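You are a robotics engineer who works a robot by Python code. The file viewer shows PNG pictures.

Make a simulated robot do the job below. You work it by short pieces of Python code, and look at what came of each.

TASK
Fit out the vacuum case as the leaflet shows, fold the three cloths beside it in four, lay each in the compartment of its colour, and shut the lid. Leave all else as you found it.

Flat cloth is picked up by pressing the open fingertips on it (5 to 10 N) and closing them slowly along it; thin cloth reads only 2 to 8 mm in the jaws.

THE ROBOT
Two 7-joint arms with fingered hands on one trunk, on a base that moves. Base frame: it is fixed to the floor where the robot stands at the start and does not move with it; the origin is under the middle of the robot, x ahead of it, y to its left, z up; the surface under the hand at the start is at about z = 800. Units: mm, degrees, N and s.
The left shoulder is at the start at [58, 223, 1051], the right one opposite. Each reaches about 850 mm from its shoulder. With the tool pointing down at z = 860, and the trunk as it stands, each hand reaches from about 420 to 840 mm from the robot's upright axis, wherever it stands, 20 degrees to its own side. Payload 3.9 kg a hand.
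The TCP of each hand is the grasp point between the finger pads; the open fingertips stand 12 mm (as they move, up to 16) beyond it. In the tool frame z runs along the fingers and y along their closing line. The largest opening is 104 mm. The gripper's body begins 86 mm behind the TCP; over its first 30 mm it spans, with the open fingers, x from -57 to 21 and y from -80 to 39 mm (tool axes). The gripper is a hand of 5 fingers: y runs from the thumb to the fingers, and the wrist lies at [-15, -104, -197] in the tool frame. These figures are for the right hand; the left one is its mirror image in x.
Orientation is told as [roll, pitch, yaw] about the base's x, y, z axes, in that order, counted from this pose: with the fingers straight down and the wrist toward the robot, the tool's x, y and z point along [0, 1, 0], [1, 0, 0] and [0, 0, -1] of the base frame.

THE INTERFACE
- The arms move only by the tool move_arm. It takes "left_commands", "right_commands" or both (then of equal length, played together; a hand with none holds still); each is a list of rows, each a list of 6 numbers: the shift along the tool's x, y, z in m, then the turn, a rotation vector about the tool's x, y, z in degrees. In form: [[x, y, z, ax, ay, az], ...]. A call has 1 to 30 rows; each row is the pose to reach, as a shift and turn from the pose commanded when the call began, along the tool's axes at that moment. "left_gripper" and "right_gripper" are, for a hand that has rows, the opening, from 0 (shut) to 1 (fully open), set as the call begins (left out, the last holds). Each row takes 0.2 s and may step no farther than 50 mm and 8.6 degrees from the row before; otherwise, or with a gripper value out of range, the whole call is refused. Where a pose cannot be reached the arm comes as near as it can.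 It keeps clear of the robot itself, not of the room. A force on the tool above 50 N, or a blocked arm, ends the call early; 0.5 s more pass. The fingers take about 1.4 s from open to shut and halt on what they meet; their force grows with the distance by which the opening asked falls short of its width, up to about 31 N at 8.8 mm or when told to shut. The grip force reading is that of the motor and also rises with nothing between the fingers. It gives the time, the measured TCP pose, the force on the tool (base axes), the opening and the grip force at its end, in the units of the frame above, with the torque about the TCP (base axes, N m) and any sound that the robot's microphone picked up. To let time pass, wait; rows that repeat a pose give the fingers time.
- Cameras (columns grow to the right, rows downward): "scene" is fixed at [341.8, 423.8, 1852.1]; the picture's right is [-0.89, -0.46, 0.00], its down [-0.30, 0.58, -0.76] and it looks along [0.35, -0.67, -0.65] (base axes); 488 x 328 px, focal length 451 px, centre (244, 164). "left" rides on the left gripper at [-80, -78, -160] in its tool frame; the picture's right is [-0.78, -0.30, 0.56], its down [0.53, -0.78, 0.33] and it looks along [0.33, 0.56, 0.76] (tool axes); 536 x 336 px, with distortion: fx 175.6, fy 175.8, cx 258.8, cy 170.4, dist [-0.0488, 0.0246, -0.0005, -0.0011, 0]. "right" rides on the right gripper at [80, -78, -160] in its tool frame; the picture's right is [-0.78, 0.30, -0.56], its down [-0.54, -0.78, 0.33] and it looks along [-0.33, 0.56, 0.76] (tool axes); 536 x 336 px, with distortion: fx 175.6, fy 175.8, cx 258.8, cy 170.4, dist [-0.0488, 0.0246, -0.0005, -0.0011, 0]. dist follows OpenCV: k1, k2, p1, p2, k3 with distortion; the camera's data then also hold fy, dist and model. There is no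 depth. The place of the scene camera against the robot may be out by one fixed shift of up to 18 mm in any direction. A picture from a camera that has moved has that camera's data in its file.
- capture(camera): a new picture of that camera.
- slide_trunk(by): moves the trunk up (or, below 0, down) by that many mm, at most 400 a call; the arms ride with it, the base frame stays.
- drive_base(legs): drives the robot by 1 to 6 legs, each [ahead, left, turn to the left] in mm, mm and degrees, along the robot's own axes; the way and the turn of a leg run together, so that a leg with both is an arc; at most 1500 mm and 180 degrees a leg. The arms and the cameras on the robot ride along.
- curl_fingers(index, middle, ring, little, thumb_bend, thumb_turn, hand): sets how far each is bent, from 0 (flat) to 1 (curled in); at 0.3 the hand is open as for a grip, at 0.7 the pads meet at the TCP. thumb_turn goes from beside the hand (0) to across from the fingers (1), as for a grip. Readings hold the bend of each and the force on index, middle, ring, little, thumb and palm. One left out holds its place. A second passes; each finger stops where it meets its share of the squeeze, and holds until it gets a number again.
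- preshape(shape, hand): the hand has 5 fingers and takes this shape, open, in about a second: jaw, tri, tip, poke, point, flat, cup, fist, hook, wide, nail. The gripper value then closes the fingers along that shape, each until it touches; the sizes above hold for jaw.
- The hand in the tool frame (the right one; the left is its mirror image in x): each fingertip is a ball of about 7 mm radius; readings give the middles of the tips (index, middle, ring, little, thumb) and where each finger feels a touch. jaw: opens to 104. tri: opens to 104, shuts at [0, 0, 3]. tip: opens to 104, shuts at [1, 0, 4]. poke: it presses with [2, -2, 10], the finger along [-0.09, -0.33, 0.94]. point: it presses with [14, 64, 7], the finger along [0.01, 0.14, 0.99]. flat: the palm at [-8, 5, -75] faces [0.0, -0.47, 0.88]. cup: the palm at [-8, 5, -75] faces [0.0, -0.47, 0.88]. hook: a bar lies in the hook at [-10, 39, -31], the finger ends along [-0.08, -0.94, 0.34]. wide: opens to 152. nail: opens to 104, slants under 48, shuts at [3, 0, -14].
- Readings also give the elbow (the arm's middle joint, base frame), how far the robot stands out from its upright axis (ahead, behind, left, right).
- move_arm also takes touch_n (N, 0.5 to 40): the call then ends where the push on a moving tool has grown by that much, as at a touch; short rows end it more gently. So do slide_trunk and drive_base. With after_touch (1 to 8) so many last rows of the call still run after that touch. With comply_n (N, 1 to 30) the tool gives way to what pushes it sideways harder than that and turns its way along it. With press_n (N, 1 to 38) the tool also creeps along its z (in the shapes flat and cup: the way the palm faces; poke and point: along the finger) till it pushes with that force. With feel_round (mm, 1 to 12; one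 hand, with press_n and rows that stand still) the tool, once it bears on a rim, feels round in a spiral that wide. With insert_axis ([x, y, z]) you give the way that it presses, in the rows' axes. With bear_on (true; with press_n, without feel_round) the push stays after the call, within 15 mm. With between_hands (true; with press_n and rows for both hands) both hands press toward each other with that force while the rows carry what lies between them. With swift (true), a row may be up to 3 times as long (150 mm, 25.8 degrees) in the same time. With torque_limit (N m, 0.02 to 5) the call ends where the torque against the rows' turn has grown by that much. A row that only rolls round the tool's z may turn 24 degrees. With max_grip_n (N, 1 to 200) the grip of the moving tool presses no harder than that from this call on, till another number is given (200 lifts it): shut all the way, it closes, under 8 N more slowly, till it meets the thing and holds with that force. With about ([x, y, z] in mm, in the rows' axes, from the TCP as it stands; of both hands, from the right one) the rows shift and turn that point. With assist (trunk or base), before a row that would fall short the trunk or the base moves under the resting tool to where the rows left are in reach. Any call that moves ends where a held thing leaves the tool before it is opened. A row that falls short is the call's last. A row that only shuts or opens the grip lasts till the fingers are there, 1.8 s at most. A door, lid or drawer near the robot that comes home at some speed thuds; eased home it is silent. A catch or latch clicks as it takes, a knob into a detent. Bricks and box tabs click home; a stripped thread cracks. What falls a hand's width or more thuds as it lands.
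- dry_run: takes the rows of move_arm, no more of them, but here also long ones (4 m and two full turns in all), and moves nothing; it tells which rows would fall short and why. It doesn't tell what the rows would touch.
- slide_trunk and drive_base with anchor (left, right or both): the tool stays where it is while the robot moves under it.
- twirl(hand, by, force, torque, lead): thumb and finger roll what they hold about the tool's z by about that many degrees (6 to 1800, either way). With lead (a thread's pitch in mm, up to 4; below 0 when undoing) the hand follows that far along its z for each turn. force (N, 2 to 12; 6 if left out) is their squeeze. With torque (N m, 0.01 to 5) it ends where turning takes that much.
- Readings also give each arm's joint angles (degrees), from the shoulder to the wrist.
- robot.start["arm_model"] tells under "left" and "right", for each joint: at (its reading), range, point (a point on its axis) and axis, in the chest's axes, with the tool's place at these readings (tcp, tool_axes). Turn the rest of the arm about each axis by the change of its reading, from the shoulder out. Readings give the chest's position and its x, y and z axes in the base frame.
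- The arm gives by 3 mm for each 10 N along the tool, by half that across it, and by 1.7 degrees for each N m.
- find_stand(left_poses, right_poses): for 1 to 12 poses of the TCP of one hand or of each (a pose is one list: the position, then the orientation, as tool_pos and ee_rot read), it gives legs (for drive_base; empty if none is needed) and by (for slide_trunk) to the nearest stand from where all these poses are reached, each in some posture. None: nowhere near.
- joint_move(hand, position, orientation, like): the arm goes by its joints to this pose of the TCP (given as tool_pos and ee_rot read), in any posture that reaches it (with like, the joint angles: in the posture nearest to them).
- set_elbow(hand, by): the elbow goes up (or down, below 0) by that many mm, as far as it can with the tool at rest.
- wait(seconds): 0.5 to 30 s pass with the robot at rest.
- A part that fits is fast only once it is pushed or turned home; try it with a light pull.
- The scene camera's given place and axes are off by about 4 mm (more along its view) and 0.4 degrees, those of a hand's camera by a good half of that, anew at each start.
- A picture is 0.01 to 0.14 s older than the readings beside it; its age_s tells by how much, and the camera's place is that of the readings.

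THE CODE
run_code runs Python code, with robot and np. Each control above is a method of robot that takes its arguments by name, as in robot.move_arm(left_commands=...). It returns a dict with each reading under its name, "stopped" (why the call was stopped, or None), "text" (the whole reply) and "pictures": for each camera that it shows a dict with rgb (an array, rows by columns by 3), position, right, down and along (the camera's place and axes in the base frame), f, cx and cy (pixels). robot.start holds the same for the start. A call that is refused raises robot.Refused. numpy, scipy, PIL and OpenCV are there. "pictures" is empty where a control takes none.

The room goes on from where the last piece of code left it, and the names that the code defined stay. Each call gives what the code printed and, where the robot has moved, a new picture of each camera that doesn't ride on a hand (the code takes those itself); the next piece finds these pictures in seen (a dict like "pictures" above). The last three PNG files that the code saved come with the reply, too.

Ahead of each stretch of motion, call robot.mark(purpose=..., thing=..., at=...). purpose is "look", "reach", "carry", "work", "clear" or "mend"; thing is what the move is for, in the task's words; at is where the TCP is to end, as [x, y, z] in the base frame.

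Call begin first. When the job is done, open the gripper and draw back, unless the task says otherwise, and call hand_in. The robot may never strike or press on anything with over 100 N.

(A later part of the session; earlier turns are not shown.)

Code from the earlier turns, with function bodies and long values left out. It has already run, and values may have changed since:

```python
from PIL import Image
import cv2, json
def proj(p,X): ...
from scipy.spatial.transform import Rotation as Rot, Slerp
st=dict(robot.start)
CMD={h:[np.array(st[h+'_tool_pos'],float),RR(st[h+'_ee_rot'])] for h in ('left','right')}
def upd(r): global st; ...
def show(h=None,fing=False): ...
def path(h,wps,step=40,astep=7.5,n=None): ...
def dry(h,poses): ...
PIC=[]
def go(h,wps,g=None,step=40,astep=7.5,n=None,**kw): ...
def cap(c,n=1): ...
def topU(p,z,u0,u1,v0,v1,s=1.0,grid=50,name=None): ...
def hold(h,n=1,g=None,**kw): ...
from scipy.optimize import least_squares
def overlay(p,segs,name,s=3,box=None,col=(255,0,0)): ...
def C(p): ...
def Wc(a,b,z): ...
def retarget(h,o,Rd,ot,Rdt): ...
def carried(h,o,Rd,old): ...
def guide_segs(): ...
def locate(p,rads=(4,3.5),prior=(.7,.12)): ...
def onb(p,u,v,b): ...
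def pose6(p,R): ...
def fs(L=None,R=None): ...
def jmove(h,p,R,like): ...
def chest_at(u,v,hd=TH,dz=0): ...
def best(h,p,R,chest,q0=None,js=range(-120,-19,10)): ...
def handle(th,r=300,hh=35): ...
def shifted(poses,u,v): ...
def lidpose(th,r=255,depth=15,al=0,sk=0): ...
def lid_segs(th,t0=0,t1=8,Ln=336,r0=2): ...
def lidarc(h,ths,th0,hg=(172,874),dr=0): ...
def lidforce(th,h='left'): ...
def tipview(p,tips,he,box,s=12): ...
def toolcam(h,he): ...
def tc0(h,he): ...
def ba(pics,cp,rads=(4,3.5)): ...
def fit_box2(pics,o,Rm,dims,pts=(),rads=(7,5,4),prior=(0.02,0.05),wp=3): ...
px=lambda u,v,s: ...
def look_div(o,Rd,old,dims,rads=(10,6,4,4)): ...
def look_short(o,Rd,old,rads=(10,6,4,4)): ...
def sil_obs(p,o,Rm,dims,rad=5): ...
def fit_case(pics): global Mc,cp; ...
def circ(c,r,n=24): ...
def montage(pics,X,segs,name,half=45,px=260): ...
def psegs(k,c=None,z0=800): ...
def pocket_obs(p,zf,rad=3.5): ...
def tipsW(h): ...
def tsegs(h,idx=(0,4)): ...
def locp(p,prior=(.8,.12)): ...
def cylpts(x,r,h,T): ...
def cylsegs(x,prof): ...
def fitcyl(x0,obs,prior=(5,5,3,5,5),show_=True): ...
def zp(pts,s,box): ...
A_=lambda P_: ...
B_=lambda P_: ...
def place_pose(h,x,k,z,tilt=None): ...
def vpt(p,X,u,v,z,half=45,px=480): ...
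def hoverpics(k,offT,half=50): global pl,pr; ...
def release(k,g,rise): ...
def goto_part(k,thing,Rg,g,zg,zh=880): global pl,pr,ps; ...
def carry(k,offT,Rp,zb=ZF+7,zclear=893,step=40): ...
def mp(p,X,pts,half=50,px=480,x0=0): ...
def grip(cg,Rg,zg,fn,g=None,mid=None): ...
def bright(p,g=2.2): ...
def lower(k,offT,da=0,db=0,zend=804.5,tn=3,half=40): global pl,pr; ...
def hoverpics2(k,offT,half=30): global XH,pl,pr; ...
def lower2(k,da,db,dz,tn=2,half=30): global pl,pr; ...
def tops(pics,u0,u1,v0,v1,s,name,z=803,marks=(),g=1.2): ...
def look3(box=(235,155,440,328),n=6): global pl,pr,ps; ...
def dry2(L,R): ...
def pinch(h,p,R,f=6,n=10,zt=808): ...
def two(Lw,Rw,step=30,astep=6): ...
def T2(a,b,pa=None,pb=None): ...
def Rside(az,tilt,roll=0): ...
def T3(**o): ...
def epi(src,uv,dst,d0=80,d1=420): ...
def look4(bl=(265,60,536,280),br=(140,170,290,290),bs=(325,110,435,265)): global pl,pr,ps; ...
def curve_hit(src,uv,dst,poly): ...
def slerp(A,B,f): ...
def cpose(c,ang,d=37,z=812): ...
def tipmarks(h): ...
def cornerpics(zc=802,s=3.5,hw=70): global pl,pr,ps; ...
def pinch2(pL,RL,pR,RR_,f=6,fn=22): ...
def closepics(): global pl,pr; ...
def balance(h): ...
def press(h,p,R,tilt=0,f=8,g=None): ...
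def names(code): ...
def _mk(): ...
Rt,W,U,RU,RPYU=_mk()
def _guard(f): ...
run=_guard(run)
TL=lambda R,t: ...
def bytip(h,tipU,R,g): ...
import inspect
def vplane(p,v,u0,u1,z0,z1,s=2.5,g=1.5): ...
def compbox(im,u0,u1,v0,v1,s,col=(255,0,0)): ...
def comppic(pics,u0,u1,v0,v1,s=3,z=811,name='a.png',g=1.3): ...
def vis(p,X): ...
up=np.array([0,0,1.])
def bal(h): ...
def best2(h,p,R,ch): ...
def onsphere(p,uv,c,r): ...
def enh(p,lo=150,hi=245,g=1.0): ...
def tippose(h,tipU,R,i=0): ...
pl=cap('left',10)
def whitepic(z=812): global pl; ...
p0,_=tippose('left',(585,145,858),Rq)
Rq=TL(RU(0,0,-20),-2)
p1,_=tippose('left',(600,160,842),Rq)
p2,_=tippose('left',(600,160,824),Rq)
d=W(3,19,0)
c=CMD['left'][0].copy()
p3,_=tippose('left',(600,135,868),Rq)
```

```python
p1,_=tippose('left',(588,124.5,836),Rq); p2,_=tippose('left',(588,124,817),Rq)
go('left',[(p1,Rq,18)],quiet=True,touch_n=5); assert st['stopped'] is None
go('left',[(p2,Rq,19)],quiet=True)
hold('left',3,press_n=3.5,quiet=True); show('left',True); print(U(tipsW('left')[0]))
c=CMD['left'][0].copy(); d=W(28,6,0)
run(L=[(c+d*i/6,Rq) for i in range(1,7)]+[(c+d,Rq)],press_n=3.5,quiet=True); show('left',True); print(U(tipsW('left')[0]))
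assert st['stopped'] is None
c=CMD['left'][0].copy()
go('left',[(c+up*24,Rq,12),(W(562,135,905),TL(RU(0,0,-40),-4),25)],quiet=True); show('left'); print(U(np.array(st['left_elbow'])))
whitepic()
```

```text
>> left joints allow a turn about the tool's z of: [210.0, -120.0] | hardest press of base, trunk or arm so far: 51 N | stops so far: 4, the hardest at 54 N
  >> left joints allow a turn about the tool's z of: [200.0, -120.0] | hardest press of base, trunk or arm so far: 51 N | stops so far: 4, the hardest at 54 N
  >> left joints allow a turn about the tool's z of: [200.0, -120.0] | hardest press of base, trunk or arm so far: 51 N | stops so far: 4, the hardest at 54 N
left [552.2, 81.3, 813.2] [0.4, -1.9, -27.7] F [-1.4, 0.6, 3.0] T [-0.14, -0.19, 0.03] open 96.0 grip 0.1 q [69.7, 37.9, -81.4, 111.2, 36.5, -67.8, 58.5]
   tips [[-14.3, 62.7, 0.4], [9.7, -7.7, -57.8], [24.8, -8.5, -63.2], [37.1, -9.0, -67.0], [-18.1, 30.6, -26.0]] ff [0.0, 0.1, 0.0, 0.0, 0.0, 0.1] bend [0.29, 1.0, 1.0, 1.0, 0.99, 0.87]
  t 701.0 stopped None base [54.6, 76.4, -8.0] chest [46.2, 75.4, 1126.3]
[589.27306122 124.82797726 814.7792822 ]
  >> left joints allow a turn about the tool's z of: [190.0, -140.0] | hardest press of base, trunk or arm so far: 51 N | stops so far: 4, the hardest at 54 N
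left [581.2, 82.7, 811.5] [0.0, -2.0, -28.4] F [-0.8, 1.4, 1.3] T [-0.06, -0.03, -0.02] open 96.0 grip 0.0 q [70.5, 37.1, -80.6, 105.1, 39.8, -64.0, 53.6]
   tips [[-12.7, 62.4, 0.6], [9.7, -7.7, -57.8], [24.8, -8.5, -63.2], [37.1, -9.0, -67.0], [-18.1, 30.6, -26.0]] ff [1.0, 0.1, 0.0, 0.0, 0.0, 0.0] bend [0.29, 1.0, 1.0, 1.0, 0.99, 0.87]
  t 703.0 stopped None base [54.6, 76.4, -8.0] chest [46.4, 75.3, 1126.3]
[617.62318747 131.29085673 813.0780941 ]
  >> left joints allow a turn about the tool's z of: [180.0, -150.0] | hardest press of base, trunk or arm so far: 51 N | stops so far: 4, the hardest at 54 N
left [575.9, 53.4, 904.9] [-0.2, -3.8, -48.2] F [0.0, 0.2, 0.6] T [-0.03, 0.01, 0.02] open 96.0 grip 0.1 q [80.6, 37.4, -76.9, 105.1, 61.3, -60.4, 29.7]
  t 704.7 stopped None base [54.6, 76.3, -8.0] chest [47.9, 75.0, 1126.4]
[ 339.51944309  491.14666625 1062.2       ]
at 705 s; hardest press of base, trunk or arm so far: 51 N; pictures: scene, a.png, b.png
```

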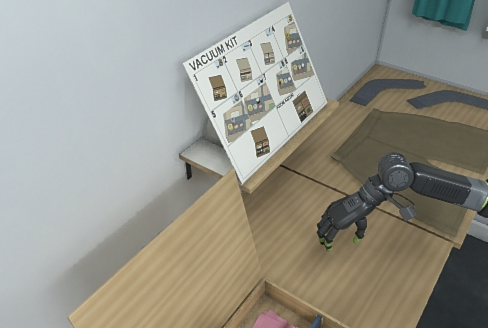

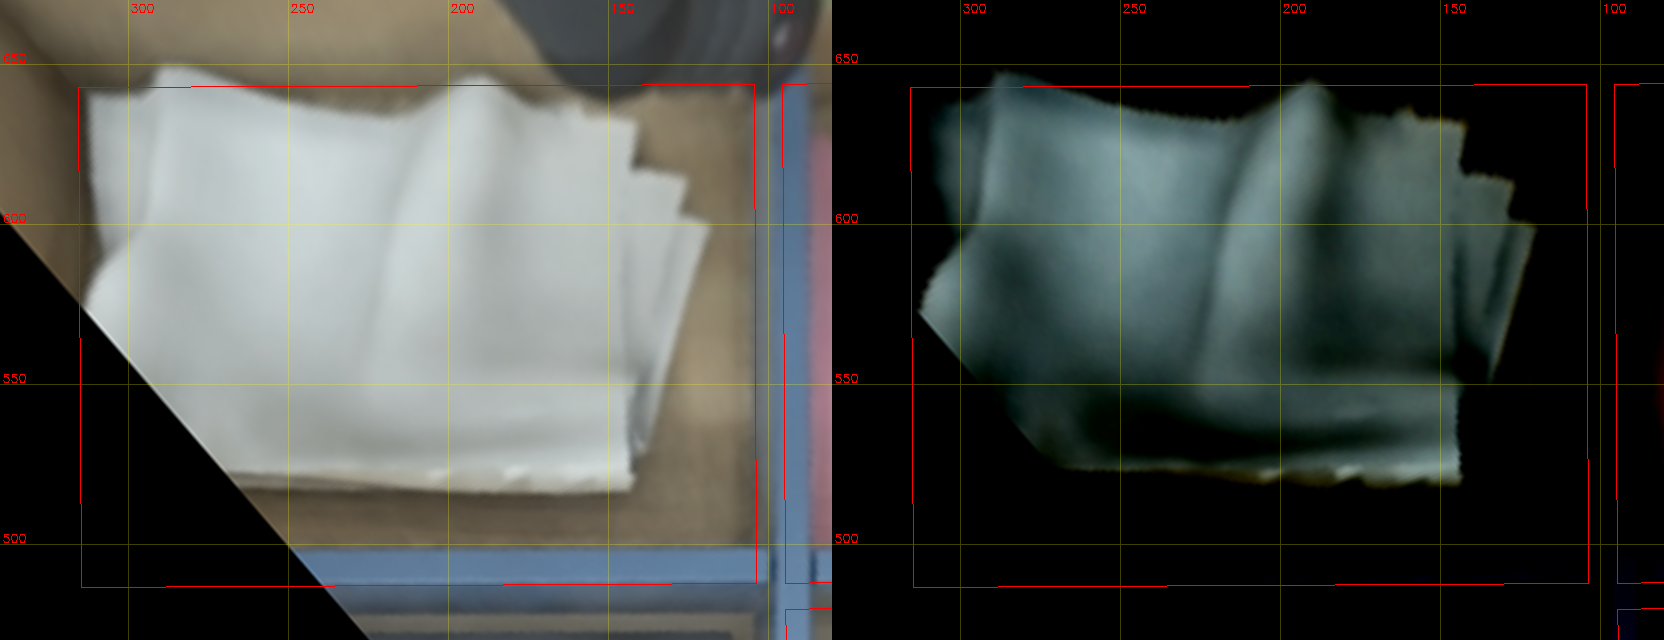

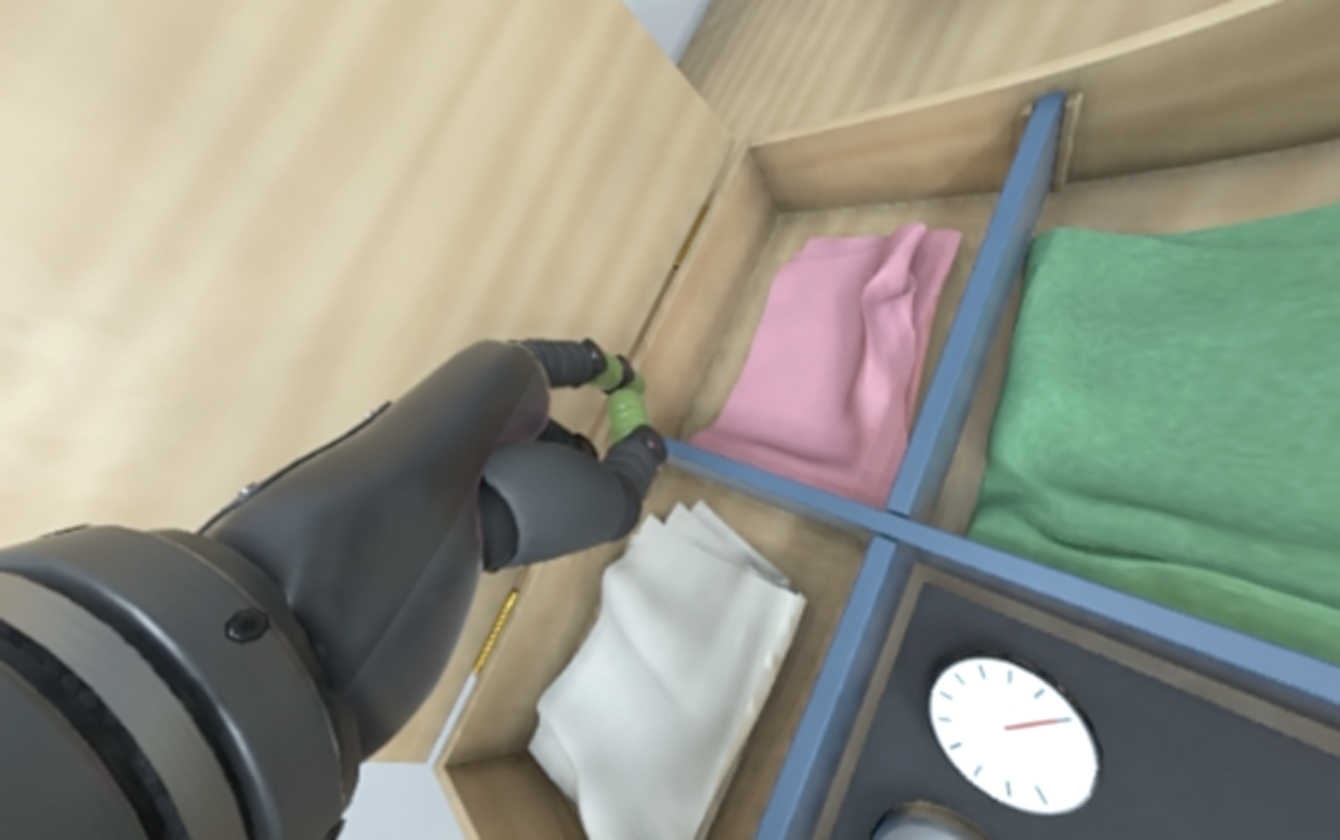

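```python
pG,RG=lidpose(105,260); pPre=pG-RG[:,2]*62
robot.mark(purpose='reach',thing='lid',at=list(map(float,pG)))
go('left',[(W(545,215,985),TL(RU(0,0,-45),-4),35),(W(545,270,1040),TL(RU(0,0,-50),-10),35)],quiet=True); assert st['stopped'] is None
r=upd(robot.preshape(shape='jaw',hand='left')); show('left')
pl=cap('left',8); pr=cap('right',8); ps=cap('scene',6)
Image.fromarray(np.vstack([cv2.resize(bright(p,1.15)['rgb'],None,fx=2.5,fy=2.5,interpolation=cv2.INTER_CUBIC) for p in(pl,pr)])).save('c.png')
Ra=CMD['left'][1]
mid=lambda f: Rot.from_rotvec(Rot.from_matrix(RG@Ra.T).as_rotvec()*f).as_matrix()@Ra
P=path('left',[(W(600,385,1090),mid(0.5),40),(W(690,398,1118),mid(0.95),35),(pPre,RG,20)],astep=8)
print(len(P),dry('left',P+[(pG,RG)]+[lidpose(th,260) for th in(95,85,75,65,55,45,35,25,15)]))
```

```text
>> left joints allow a turn about the tool's z of: [160.0, -190.0] | hardest press of base, trunk or arm so far: 51 N | stops so far: 4, the hardest at 54 N
left [577.7, 189.4, 1038.6] [0.0, -9.7, -58.2] F [-0.5, -0.8, 0.2] T [0.0, -0.03, -0.03] open 94.2 grip 0.0 q [87.6, 58.8, -63.7, 105.9, 94.9, -63.7, -3.5]
  t 707.7 stopped None base [54.6, 76.4, -8.0] chest [47.7, 76.9, 1126.3]
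16 every row is in reach
left fingertips at the last pose, as now bent (base frame): [[451.0, 241.0, 1004.0], [467.0, 238.0, 1000.0], [483.0, 239.0, 996.0], [500.0, 257.0, 988.0], [427.0, 247.0, 889.0]]
at 712 s; hardest press of base, trunk or arm so far: 51 N; pictures: scene, c.png
```

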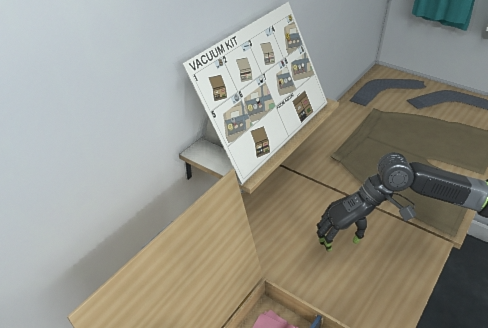

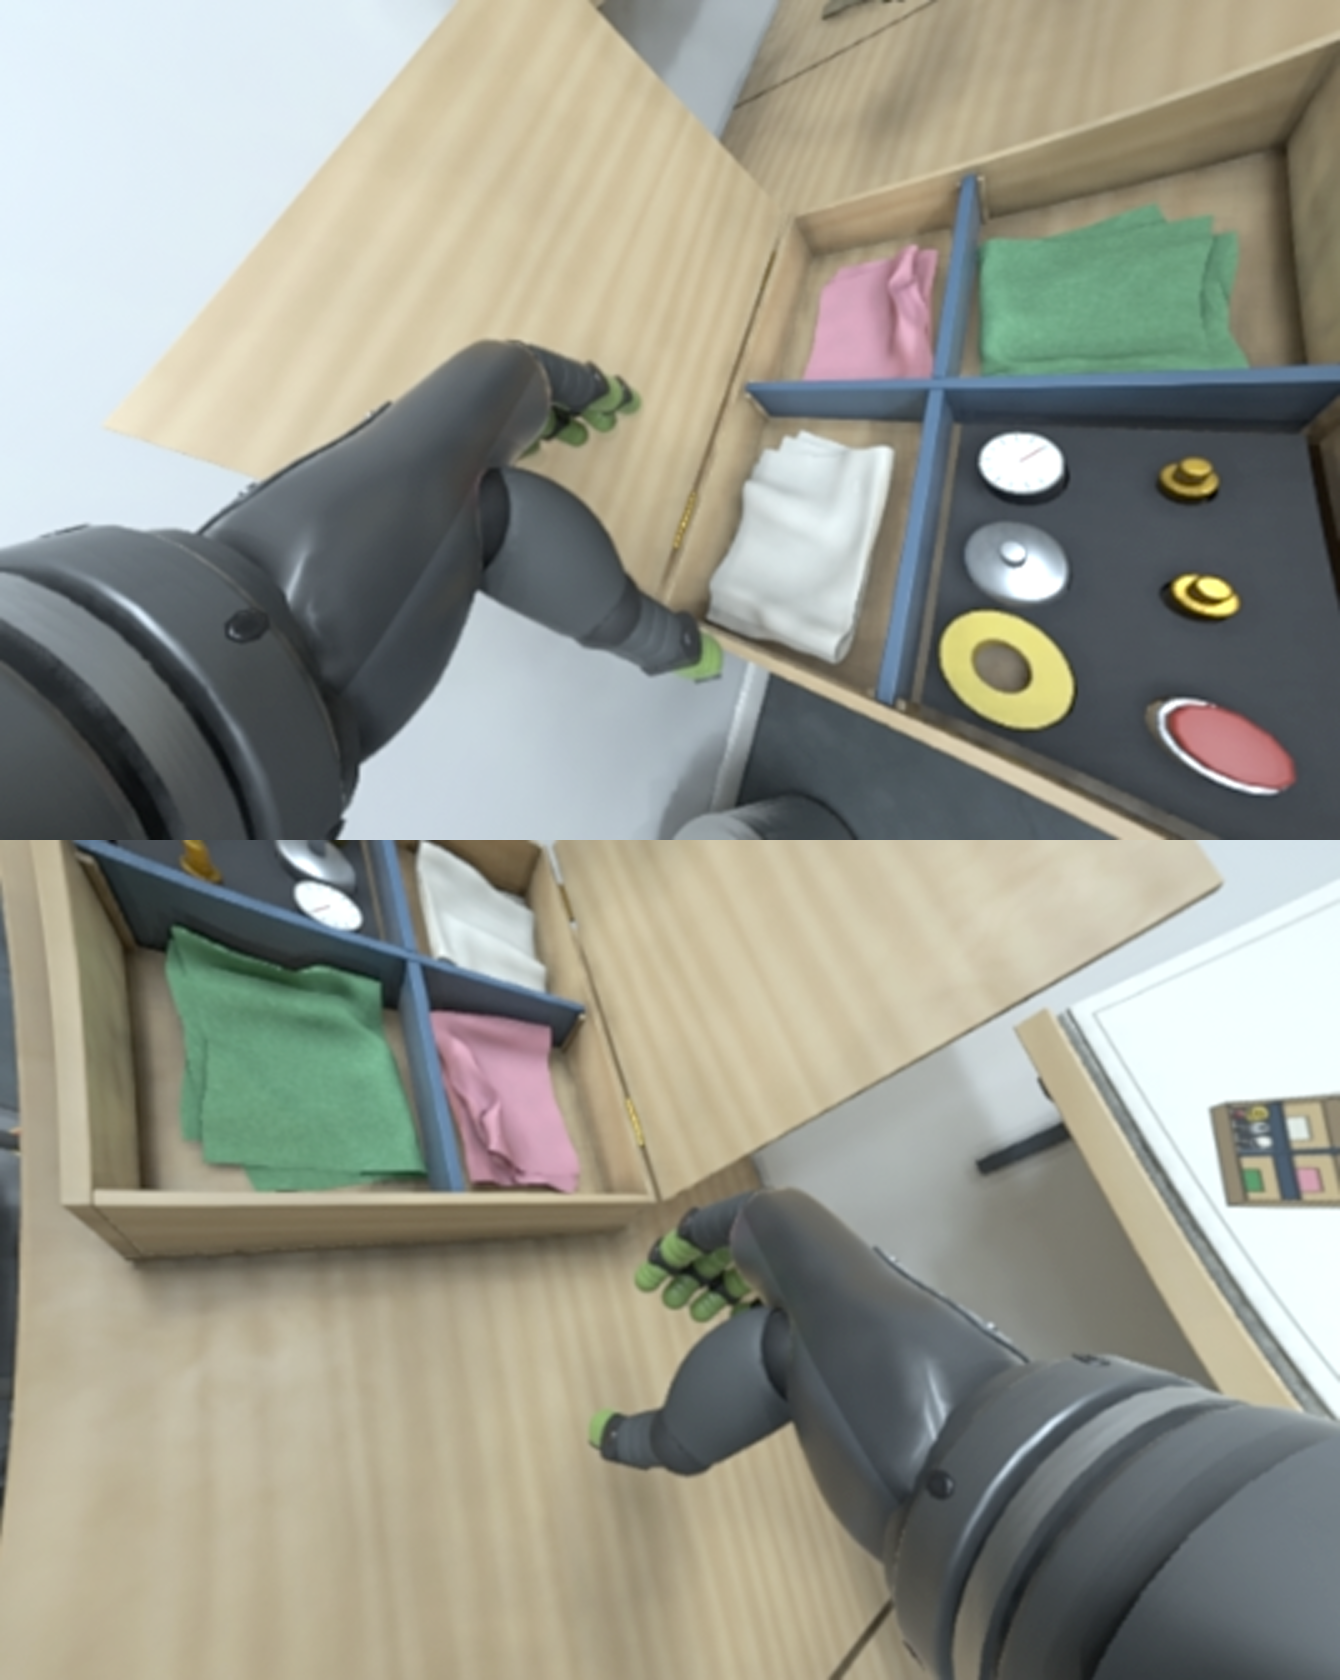

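```python
top_=topU(C(bright(pl,1.15)),820,300,670,-140,340,1.8,name=None)
p=PIC[36]; cr=cv2.resize(bright(p,1.0)['rgb'][105:185,425:515],None,fx=8,fy=8,interpolation=cv2.INTER_CUBIC)
H=max(top_.shape[0],cr.shape[0]); pad=lambda a: np.pad(a,((0,H-a.shape[0]),(0,0),(0,0)))
Image.fromarray(np.hstack([pad(top_),pad(cr)])).save('a.png')
```

```text
at 712 s; hardest press of base, trunk or arm so far: 51 N; pictures: a.png
```

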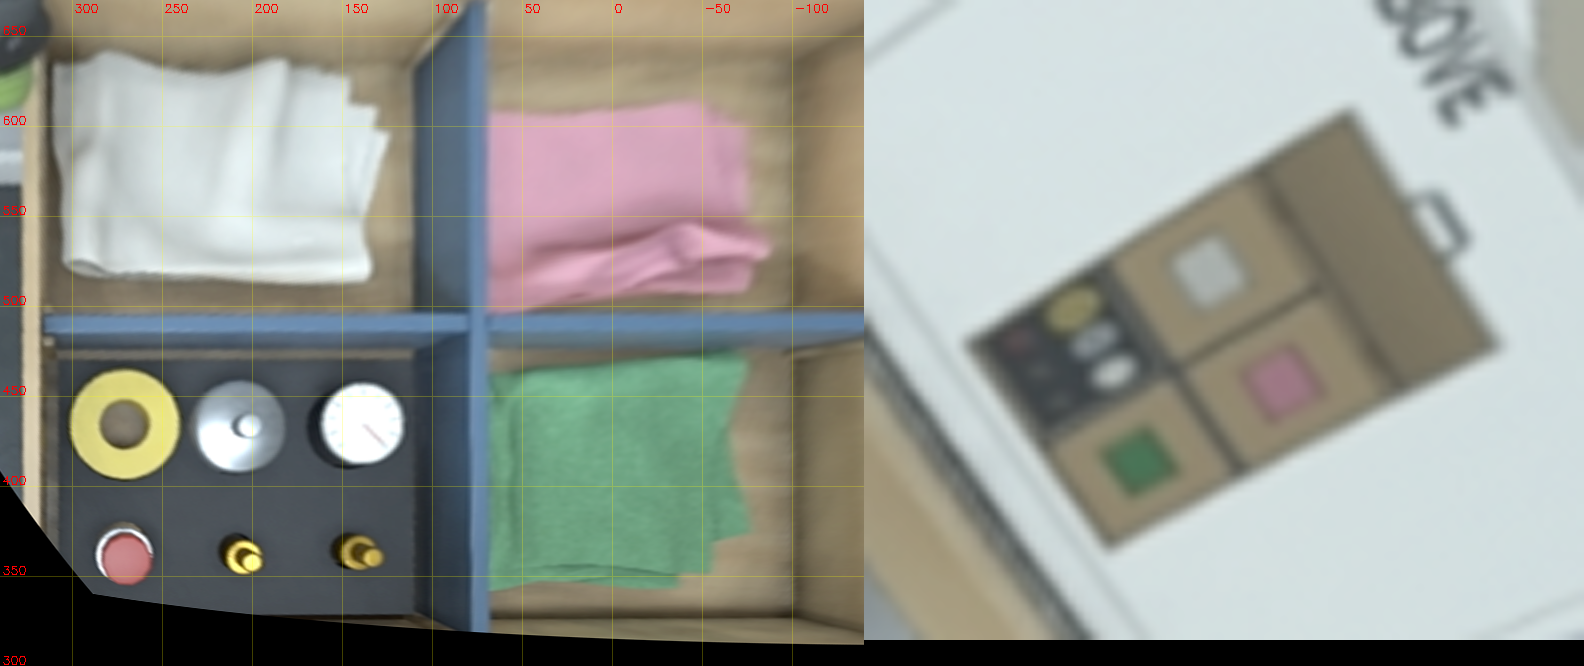

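```python
run(L=P,lg=0.5,quiet=True); show('left',True); assert st['stopped'] is None
pl=cap('left',6); ps=cap('scene',6)
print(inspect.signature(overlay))
im=cv2.resize(bright(pl,1.1)['rgb'],None,fx=2.5,fy=2.5,interpolation=cv2.INTER_CUBIC)
for a,b in lid_segs(105):
    X=a+(b-a)*np.linspace(0,1,30)[:,None]; uv=(proj(C(pl),X)+0.5)*2.5
    for q in uv: cv2.circle(im,(int(q[0]),int(q[1])),1,(255,0,0),-1)
Image.fromarray(im).save('a.png')
```

```text
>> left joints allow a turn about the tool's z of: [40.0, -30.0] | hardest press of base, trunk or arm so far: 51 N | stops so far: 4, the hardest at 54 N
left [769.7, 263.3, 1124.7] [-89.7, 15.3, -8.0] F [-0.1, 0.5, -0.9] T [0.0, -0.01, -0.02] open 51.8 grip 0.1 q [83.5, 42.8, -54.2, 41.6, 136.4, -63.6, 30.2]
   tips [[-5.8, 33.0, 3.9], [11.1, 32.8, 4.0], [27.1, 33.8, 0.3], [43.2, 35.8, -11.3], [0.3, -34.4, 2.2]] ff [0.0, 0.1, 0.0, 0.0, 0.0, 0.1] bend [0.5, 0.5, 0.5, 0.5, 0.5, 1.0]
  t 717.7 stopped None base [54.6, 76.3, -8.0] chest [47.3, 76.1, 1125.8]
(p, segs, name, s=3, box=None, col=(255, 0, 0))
at 718 s; hardest press of base, trunk or arm so far: 51 N; pictures: scene, a.png
```

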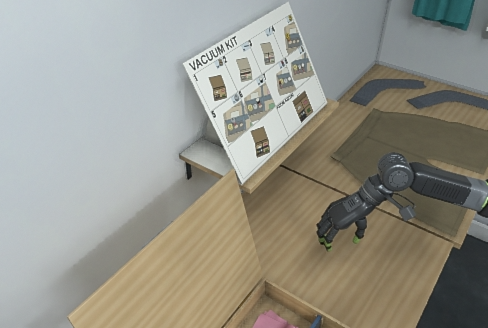

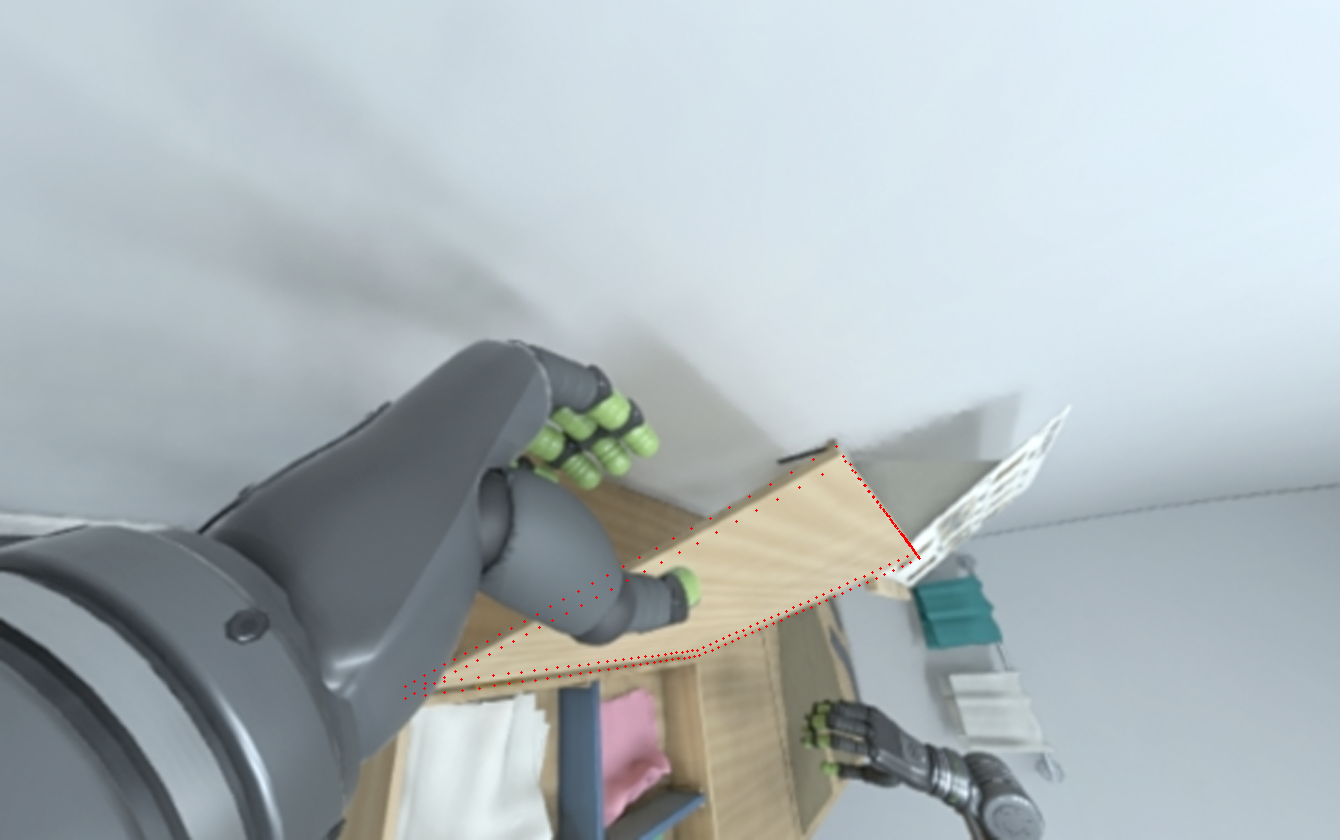

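```python
go('left',[(pG,RG,16)],touch_n=6,quiet=True); assert st['stopped'] is None
hold('left',6,g=0,max_grip_n=24,quiet=True); show('left',True); lidforce(105)
assert 3<st['left_opening']<14
robot.mark(purpose='work',thing='lid (shut it)',at=list(map(float,lidpose(15,260)[0])))
A=lidarc('left',[103,100,96,92,87,82,77],105,hg=(169.8,873.5))
run(L=A,quiet=True); show('left',True); lidforce(77); print(U(np.array(st['left_elbow'])))
```

```text
>> left joints allow a turn about the tool's z of: [60.0, -50.0] | hardest press of base, trunk or arm so far: 51 N | stops so far: 4, the hardest at 54 N
  >> left joints allow a turn about the tool's z of: [60.0, -50.0] | hardest press of base, trunk or arm so far: 51 N | stops so far: 4, the hardest at 54 N
left [761.8, 202.0, 1121.5] [-89.6, 15.0, -7.9] F [1.7, -0.3, 0.0] T [0.02, -0.15, 0.0] open 0.0 grip 24.2 q [81.6, 43.5, -57.5, 54.9, 135.6, -52.2, 36.3]
   tips [[-8.1, 4.3, 4.7], [10.3, 4.9, 4.3], [27.8, 5.8, 0.0], [42.3, 4.7, -12.4], [-0.6, -9.6, 2.9]] ff [13.3, 6.8, 1.9, 3.5, 23.9, 0.0] bend [0.69, 0.71, 0.7, 0.71, 0.68, 1.0]
  t 723.5 stopped None base [54.6, 76.4, -8.0] chest [48.8, 77.4, 1126.0]
th 105 radial 0.4 normal 1.7 side -0.1
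Traceback (most recent call last):
  File "code291", line 3, in <module>
    assert 3<st['left_opening']<14
           ^^^^^^^^^^^^^^^^^^^^^^^
AssertionError
at 724 s; hardest press of base, trunk or arm so far: 51 N; pictures: scene
```

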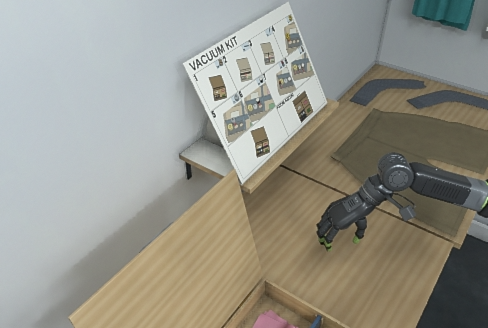

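```python
robot.mark(purpose='work',thing='lid (shut it)',at=list(map(float,lidpose(15,260)[0])))
A=lidarc('left',[103,100,96,91,86,81,76,71,66],105,hg=(169.8,873.5))
run(L=A,quiet=True); show('left',True); lidforce(66); print(U(np.array(st['left_elbow'])))
```

```text
>> left joints allow a turn about the tool's z of: [110.0, -160.0] | hardest press of base, trunk or arm so far: 51 N | stops so far: 4, the hardest at 54 N
left [589.8, 227.0, 1112.7] [-89.6, -23.7, -8.2] F [1.8, -2.4, -6.8] T [0.04, -0.21, 0.02] open 0.0 grip 23.4 q [31.0, 52.2, -10.4, 99.5, 140.9, -39.1, 0.5]
   tips [[-6.7, 3.6, 4.3], [11.0, 5.4, 3.2], [26.9, 5.8, -0.9], [44.0, 5.6, -11.6], [-0.2, -10.6, 3.0]] ff [12.5, 5.6, 2.3, 2.7, 24.1, 0.0] bend [0.7, 0.71, 0.71, 0.71, 0.69, 1.0]
  t 725.7 stopped None base [54.6, 76.3, -8.0] chest [48.2, 77.4, 1125.7]
th 66 radial -7.1 normal -0.8 side -2.1
[181.77442307 563.58828866 946.8       ]
at 726 s; hardest press of base, trunk or arm so far: 51 N; pictures: scene
```

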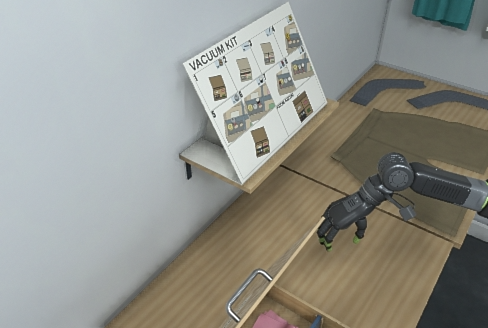

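```python
ps66=cap('scene',8)
A=lidarc('left',[62,57,52,47,42,38,35],66,hg=(169.8,873.5),dr=-3.5)
print(dry('left',A)[:80])
run(L=A,quiet=True); show('left',True); lidforce(35); print(U(np.array(st['left_elbow'])))
pl=cap('left',6); pr=cap('right',6); ps=cap('scene',6)
Image.fromarray(np.vstack([cv2.resize(bright(p,1.1)['rgb'],None,fx=2,fy=2,interpolation=cv2.INTER_CUBIC) for p in(pl,pr)])).save('c.png')
Image.fromarray(cv2.resize(ps66['rgb'][250:328,205:305],None,fx=9,fy=9,interpolation=cv2.INTER_CUBIC)).save('a.png')
```

```text
every row is in reach
left fingertips at the last pose, as now bent (base frame)
  >> left joints allow a turn about the tool's z of: [130.0, -190.0] | hardest press of base, trunk or arm so far: 51 N | stops so far: 4, the hardest at 54 N
left [482.9, 241.4, 1023.9] [-89.7, -55.2, -7.9] F [-1.7, -0.1, -2.9] T [0.06, -0.09, -0.05] open 0.0 grip 24.0 q [7.6, 28.5, 13.9, 103.4, 142.5, -64.6, -37.9]
   tips [[-8.4, 4.7, 3.3], [11.0, 5.4, 3.2], [27.1, 4.7, -1.3], [42.7, 5.5, -12.3], [-1.5, -10.8, 3.0]] ff [12.7, 5.5, 1.9, 2.0, 24.5, 0.1] bend [0.7, 0.71, 0.71, 0.71, 0.69, 1.0]
  t 727.5 stopped None base [54.6, 76.4, -8.0] chest [46.6, 76.1, 1124.8]
th 35 radial -0.3 normal -3.3 side -0.3
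[109.0438084  468.84617717 838.3       ]
at 727 s; hardest press of base, trunk or arm so far: 51 N; pictures: scene, c.png, a.png
```

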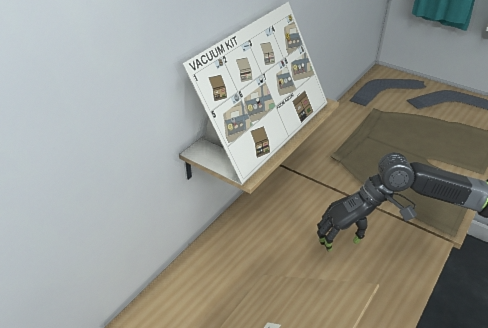

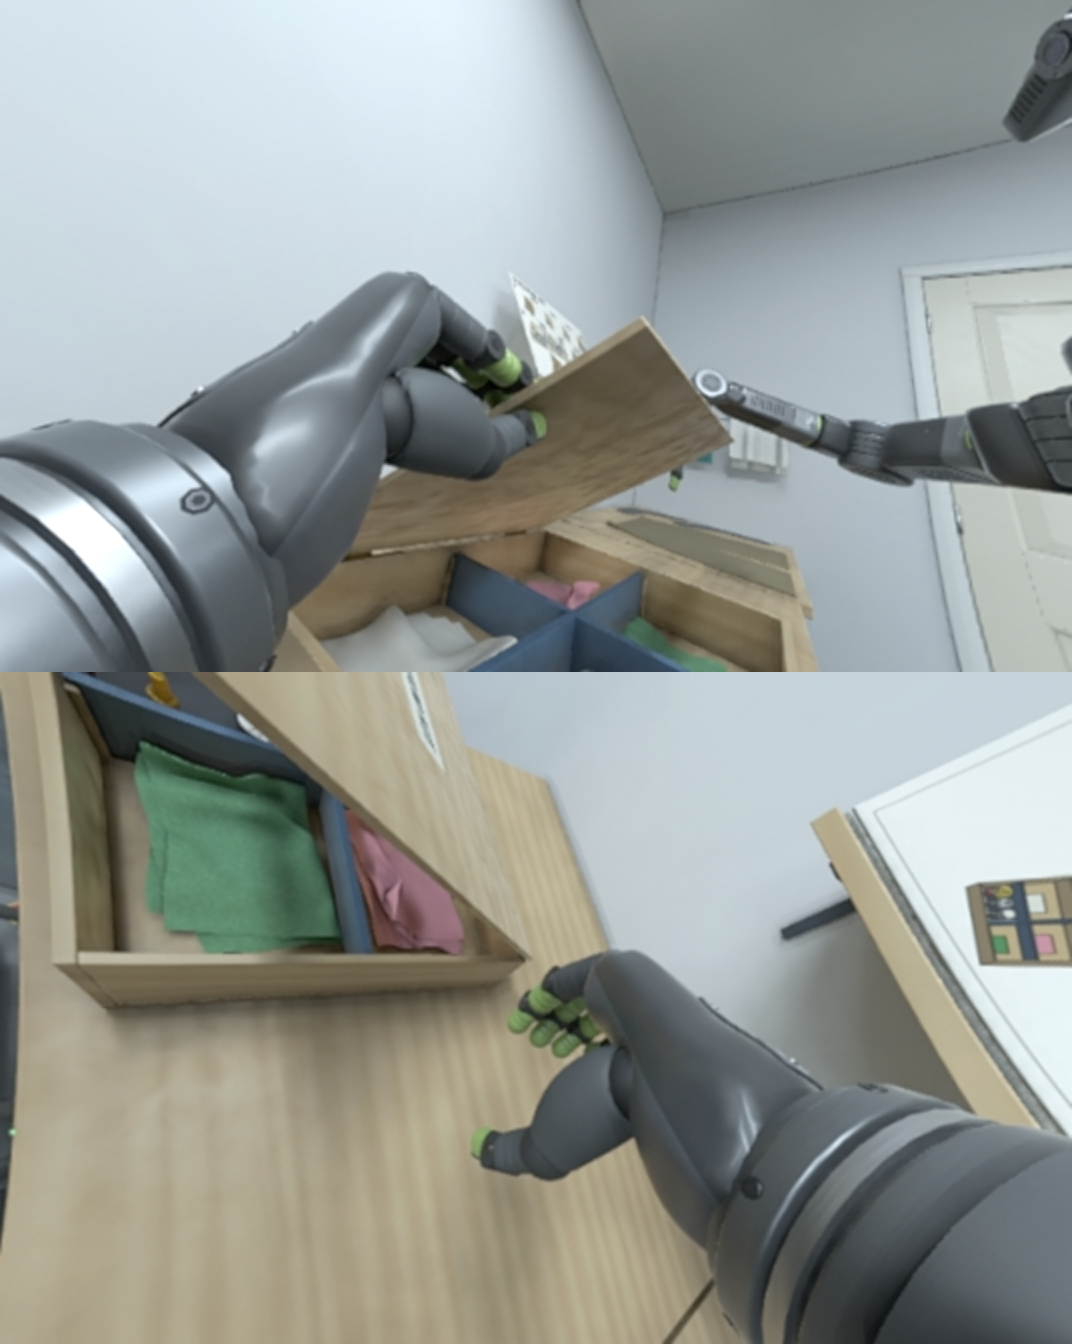

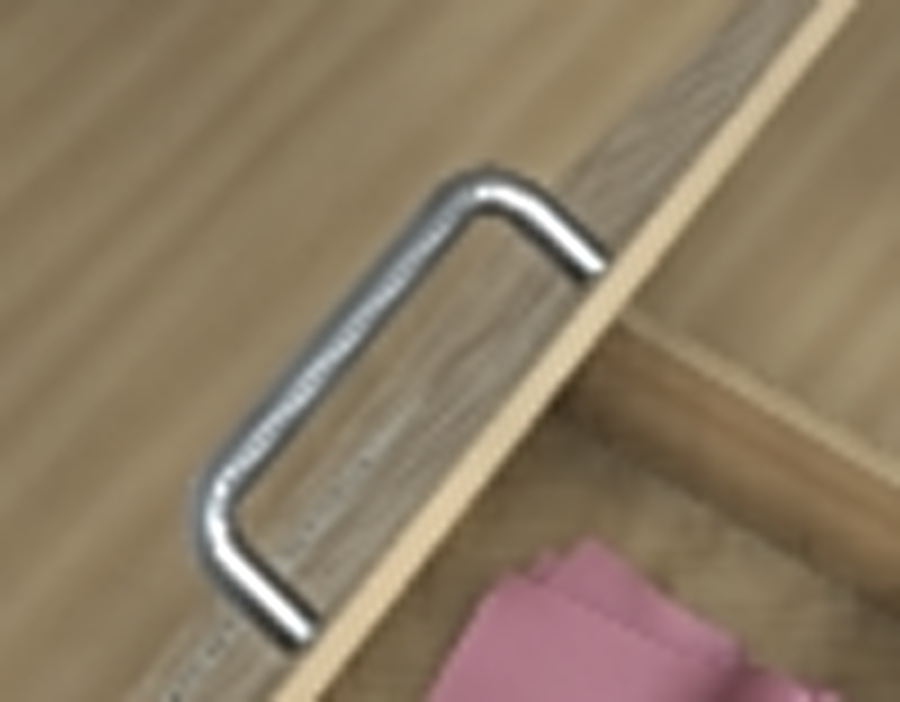

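```python
def lidpt(th,r,b,hh):
    t=np.radians(th); return Wc(170-r*np.cos(t)+hh*np.sin(t),b,874+r*np.sin(t)+hh*np.cos(t))
f9=lambda x,y:(205+(x+.5)/9-.5,250+(y+.5)/9-.5)
obs=[f9(192,520),f9(487,172),f9(308,642),f9(602,272)]  # sharp corners of the bar, leg feet
def res(x):
    r,hh,L,b0=x; X=np.array([lidpt(66,r,b0+L,hh),lidpt(66,r,b0-L,hh),lidpt(66,r,b0+L,6),lidpt(66,r,b0-L,6)])
    return np.r_[(proj(C(ps66),X)-np.array(obs)).ravel(),b0/1.5]
s=least_squares(res,[315,35,50,0]); print(s.x.round(1),s.fun.round(1))
im=cv2.resize(ps66['rgb'][200:328,190:350],None,fx=6,fy=6,interpolation=cv2.INTER_CUBIC)
for a,b in lid_segs(66):
    for q in (proj(C(ps66),a+(b-a)*np.linspace(0,1,30)[:,None])+0.5-[190,200])*6: cv2.circle(im,(int(q[0]),int(q[1])),1,(255,0,0),-1)
Image.fromarray(im).save('a.png')
```

```text
[305.5  32.8  49.7   0.9] [-0.1  0.4  0.1 -0.4 -1.2 -1.9 -1.6 -1.4  0.6]
at 727 s; hardest press of base, trunk or arm so far: 51 N; pictures: a.png
```

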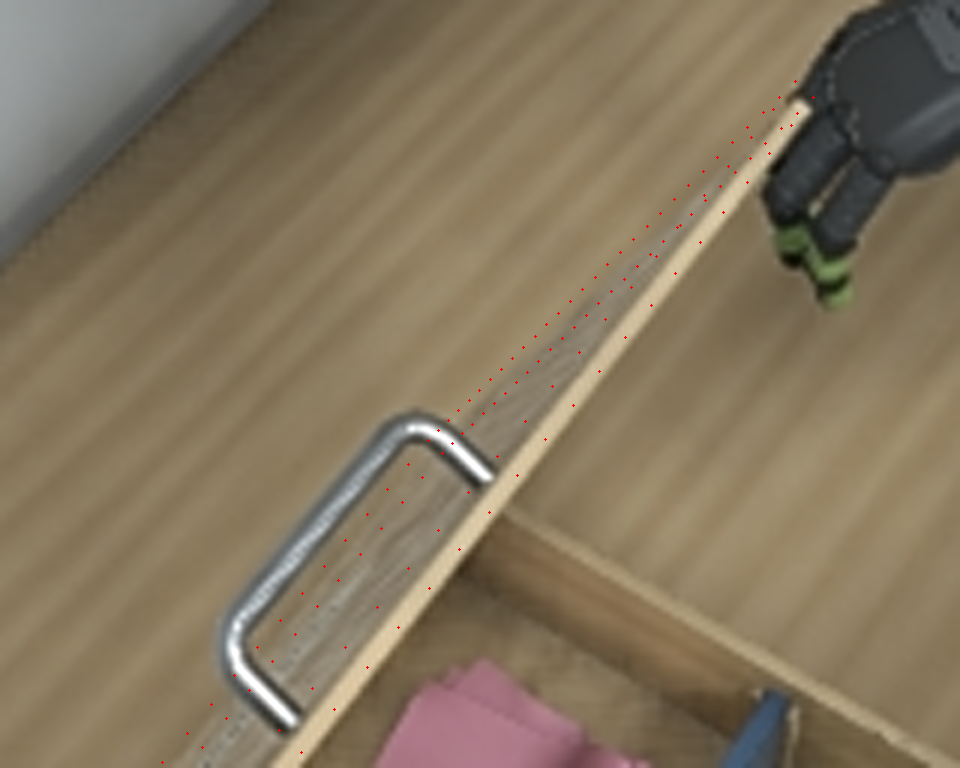

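```python
HR,HH=307,38
def hpose2(th,tilt,back=0,deep=6,yaw=0):
    R_=TL(RU(0,0,yaw),tilt); return lidpt(th,HR,7,HH)+R_[:,2]*(deep-back),R_
LA=lidarc('left',[32,29,26,23,20,18],35,hg=(169.8,873.5))
ph,Rh=hpose2(18,12,back=62)
RP=path('right',[(W(480,-235,1060),TL(RU(0,0,38),3),35),(W(430,-120,1115),TL(RU(0,0,20),8),40),(W(400,40,1105),TL(RU(0,0,5),11),40),(ph,Rh,25)],astep=7)
print(len(RP),dry2(LA,RP)[:300])
for tl in(0,6,12):
    print(tl,dry('right',RP[2::2]+[hpose2(18,12)]+[hpose2(th,tl+(12-tl)*th/18) for th in(12,6,0)]+[hpose2(0,tl,back=60)])[:400])
```

```text
16 every row is in reach
left fingertips at the last pose, as now bent (base frame): [[442.0, 242.0, 964.0], [460.0, 240.0, 959.0], [476.0, 242.0, 954.0], [491.0, 251.0, 949.0], [444.0, 242.0, 947.0]]
right fingertips at the last pose, as now bent (base frame): [[431.0, 51.0, 1050.0], [428.0, 34.0, 105
0 every row is in reach
right fingertips at the last pose, as now bent (base frame): [[394.0, 56.0, 963.0], [392.0, 39.0, 963.0], [390.0, 23.0, 967.0], [390.0, 7.0, 979.0], [321.0, 60.0, 964.0]]
6 every row is in reach
right fingertips at the last pose, as now bent (base frame): [[399.0, 55.0, 959.0], [397.0, 38.0, 959.0], [395.0, 22.0, 963.0], [397.0, 6.0, 975.0], [327.0, 60.0, 968.0]]
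12 every row is in reach
right fingertips at the last pose, as now bent (base frame): [[404.0, 54.0, 955.0], [401.0, 38.0, 955.0], [400.0, 22.0, 959.0], [403.0, 5.0, 970.0], [333.0, 59.0, 971.0]]
at 727 s; hardest press of base, trunk or arm so far: 51 N; pictures: scene
```

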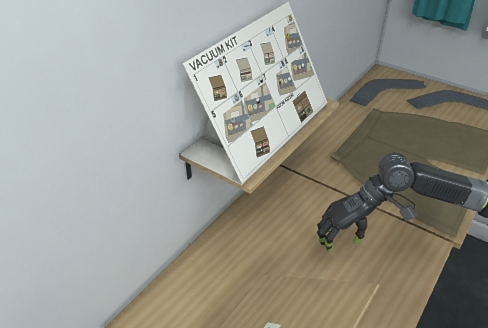

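```python
robot.mark(purpose='reach',thing='lid handle',at=list(map(float,hpose2(18,12)[0])))
LA2=LA+[LA[-1]]*(len(RP)-len(LA))
run(L=LA2,R=RP,rg=0.36,quiet=True); show(None,True); lidforce(18); print(U(np.array(st['left_elbow'])),U(np.array(st['right_elbow'])))
pr=cap('right',6); pl=cap('left',4)
im=cv2.resize(bright(pr,1.1)['rgb'],None,fx=3,fy=3,interpolation=cv2.INTER_CUBIC)
def dots(im,p,X,s,col=(255,0,0)):
    for q in (proj(C(p),np.array(X))+0.5)*s: cv2.circle(im,(int(q[0]),int(q[1])),1,col,-1)
dots(im,pr,[lidpt(18,HR,b,HH) for b in np.arange(-50,51,4)]+[lidpt(18,HR,b,h) for b in(-50,50) for h in np.arange(6,HH,3)],3)
for a,b in lid_segs(18): dots(im,pr,a+(b-a)*np.linspace(0,1,60)[:,None],3,(0,0,255))
Image.fromarray(im).save('a.png')
```

```text
>> left joints allow a turn about the tool's z of: [100.0, -210.0] | right joints allow a turn about the tool's z of: [110.0, -230.0] | hardest press of base, trunk or arm so far: 51 N | stops so far: 4, the hardest at 54 N
left [446.3, 246.7, 956.7] [-90.7, -71.9, -7.2] F [-2.3, -2.1, -2.0] T [0.0, -0.13, 0.0] open 0.0 grip 24.2 q [5.4, 20.8, 15.9, 94.2, 144.7, -84.2, -59.4]
   tips [[-8.1, 3.6, 5.1], [11.1, 3.8, 3.8], [27.7, 5.0, -1.7], [42.5, 4.3, -11.3], [-1.9, -10.7, 3.9]] ff [14.7, 4.0, 2.1, 2.6, 26.4, 0.0] bend [0.69, 0.71, 0.71, 0.71, 0.68, 1.0]
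right [396.8, 50.4, 1061.3] [0.0, 11.9, -8.1] F [0.0, 0.3, -0.8] T [-0.01, -0.02, 0.0] open 36.8 grip 0.1 q [118.0, 15.5, -81.9, 115.3, 91.7, -97.6, 99.9]
   tips [[6.2, 26.7, 4.0], [-11.3, 25.2, 3.9], [-26.8, 25.7, 0.5], [-42.8, 28.6, -12.3], [0.7, -27.3, 3.4]] ff [0.0, 0.0, 0.0, 0.0, 0.0, 0.0] bend [0.56, 0.56, 0.56, 0.55, 0.56, 1.0]
  t 731.8 stopped None base [54.6, 76.3, -8.0] chest [47.7, 77.4, 1125.3]
th 18 radial 1.3 normal -2.5 side -2.4
[ 96.35166548 427.91746466 817.6       ] [ 370.69516415 -209.67177987 1249.        ]
at 732 s; hardest press of base, trunk or arm so far: 51 N; pictures: scene, a.png
```

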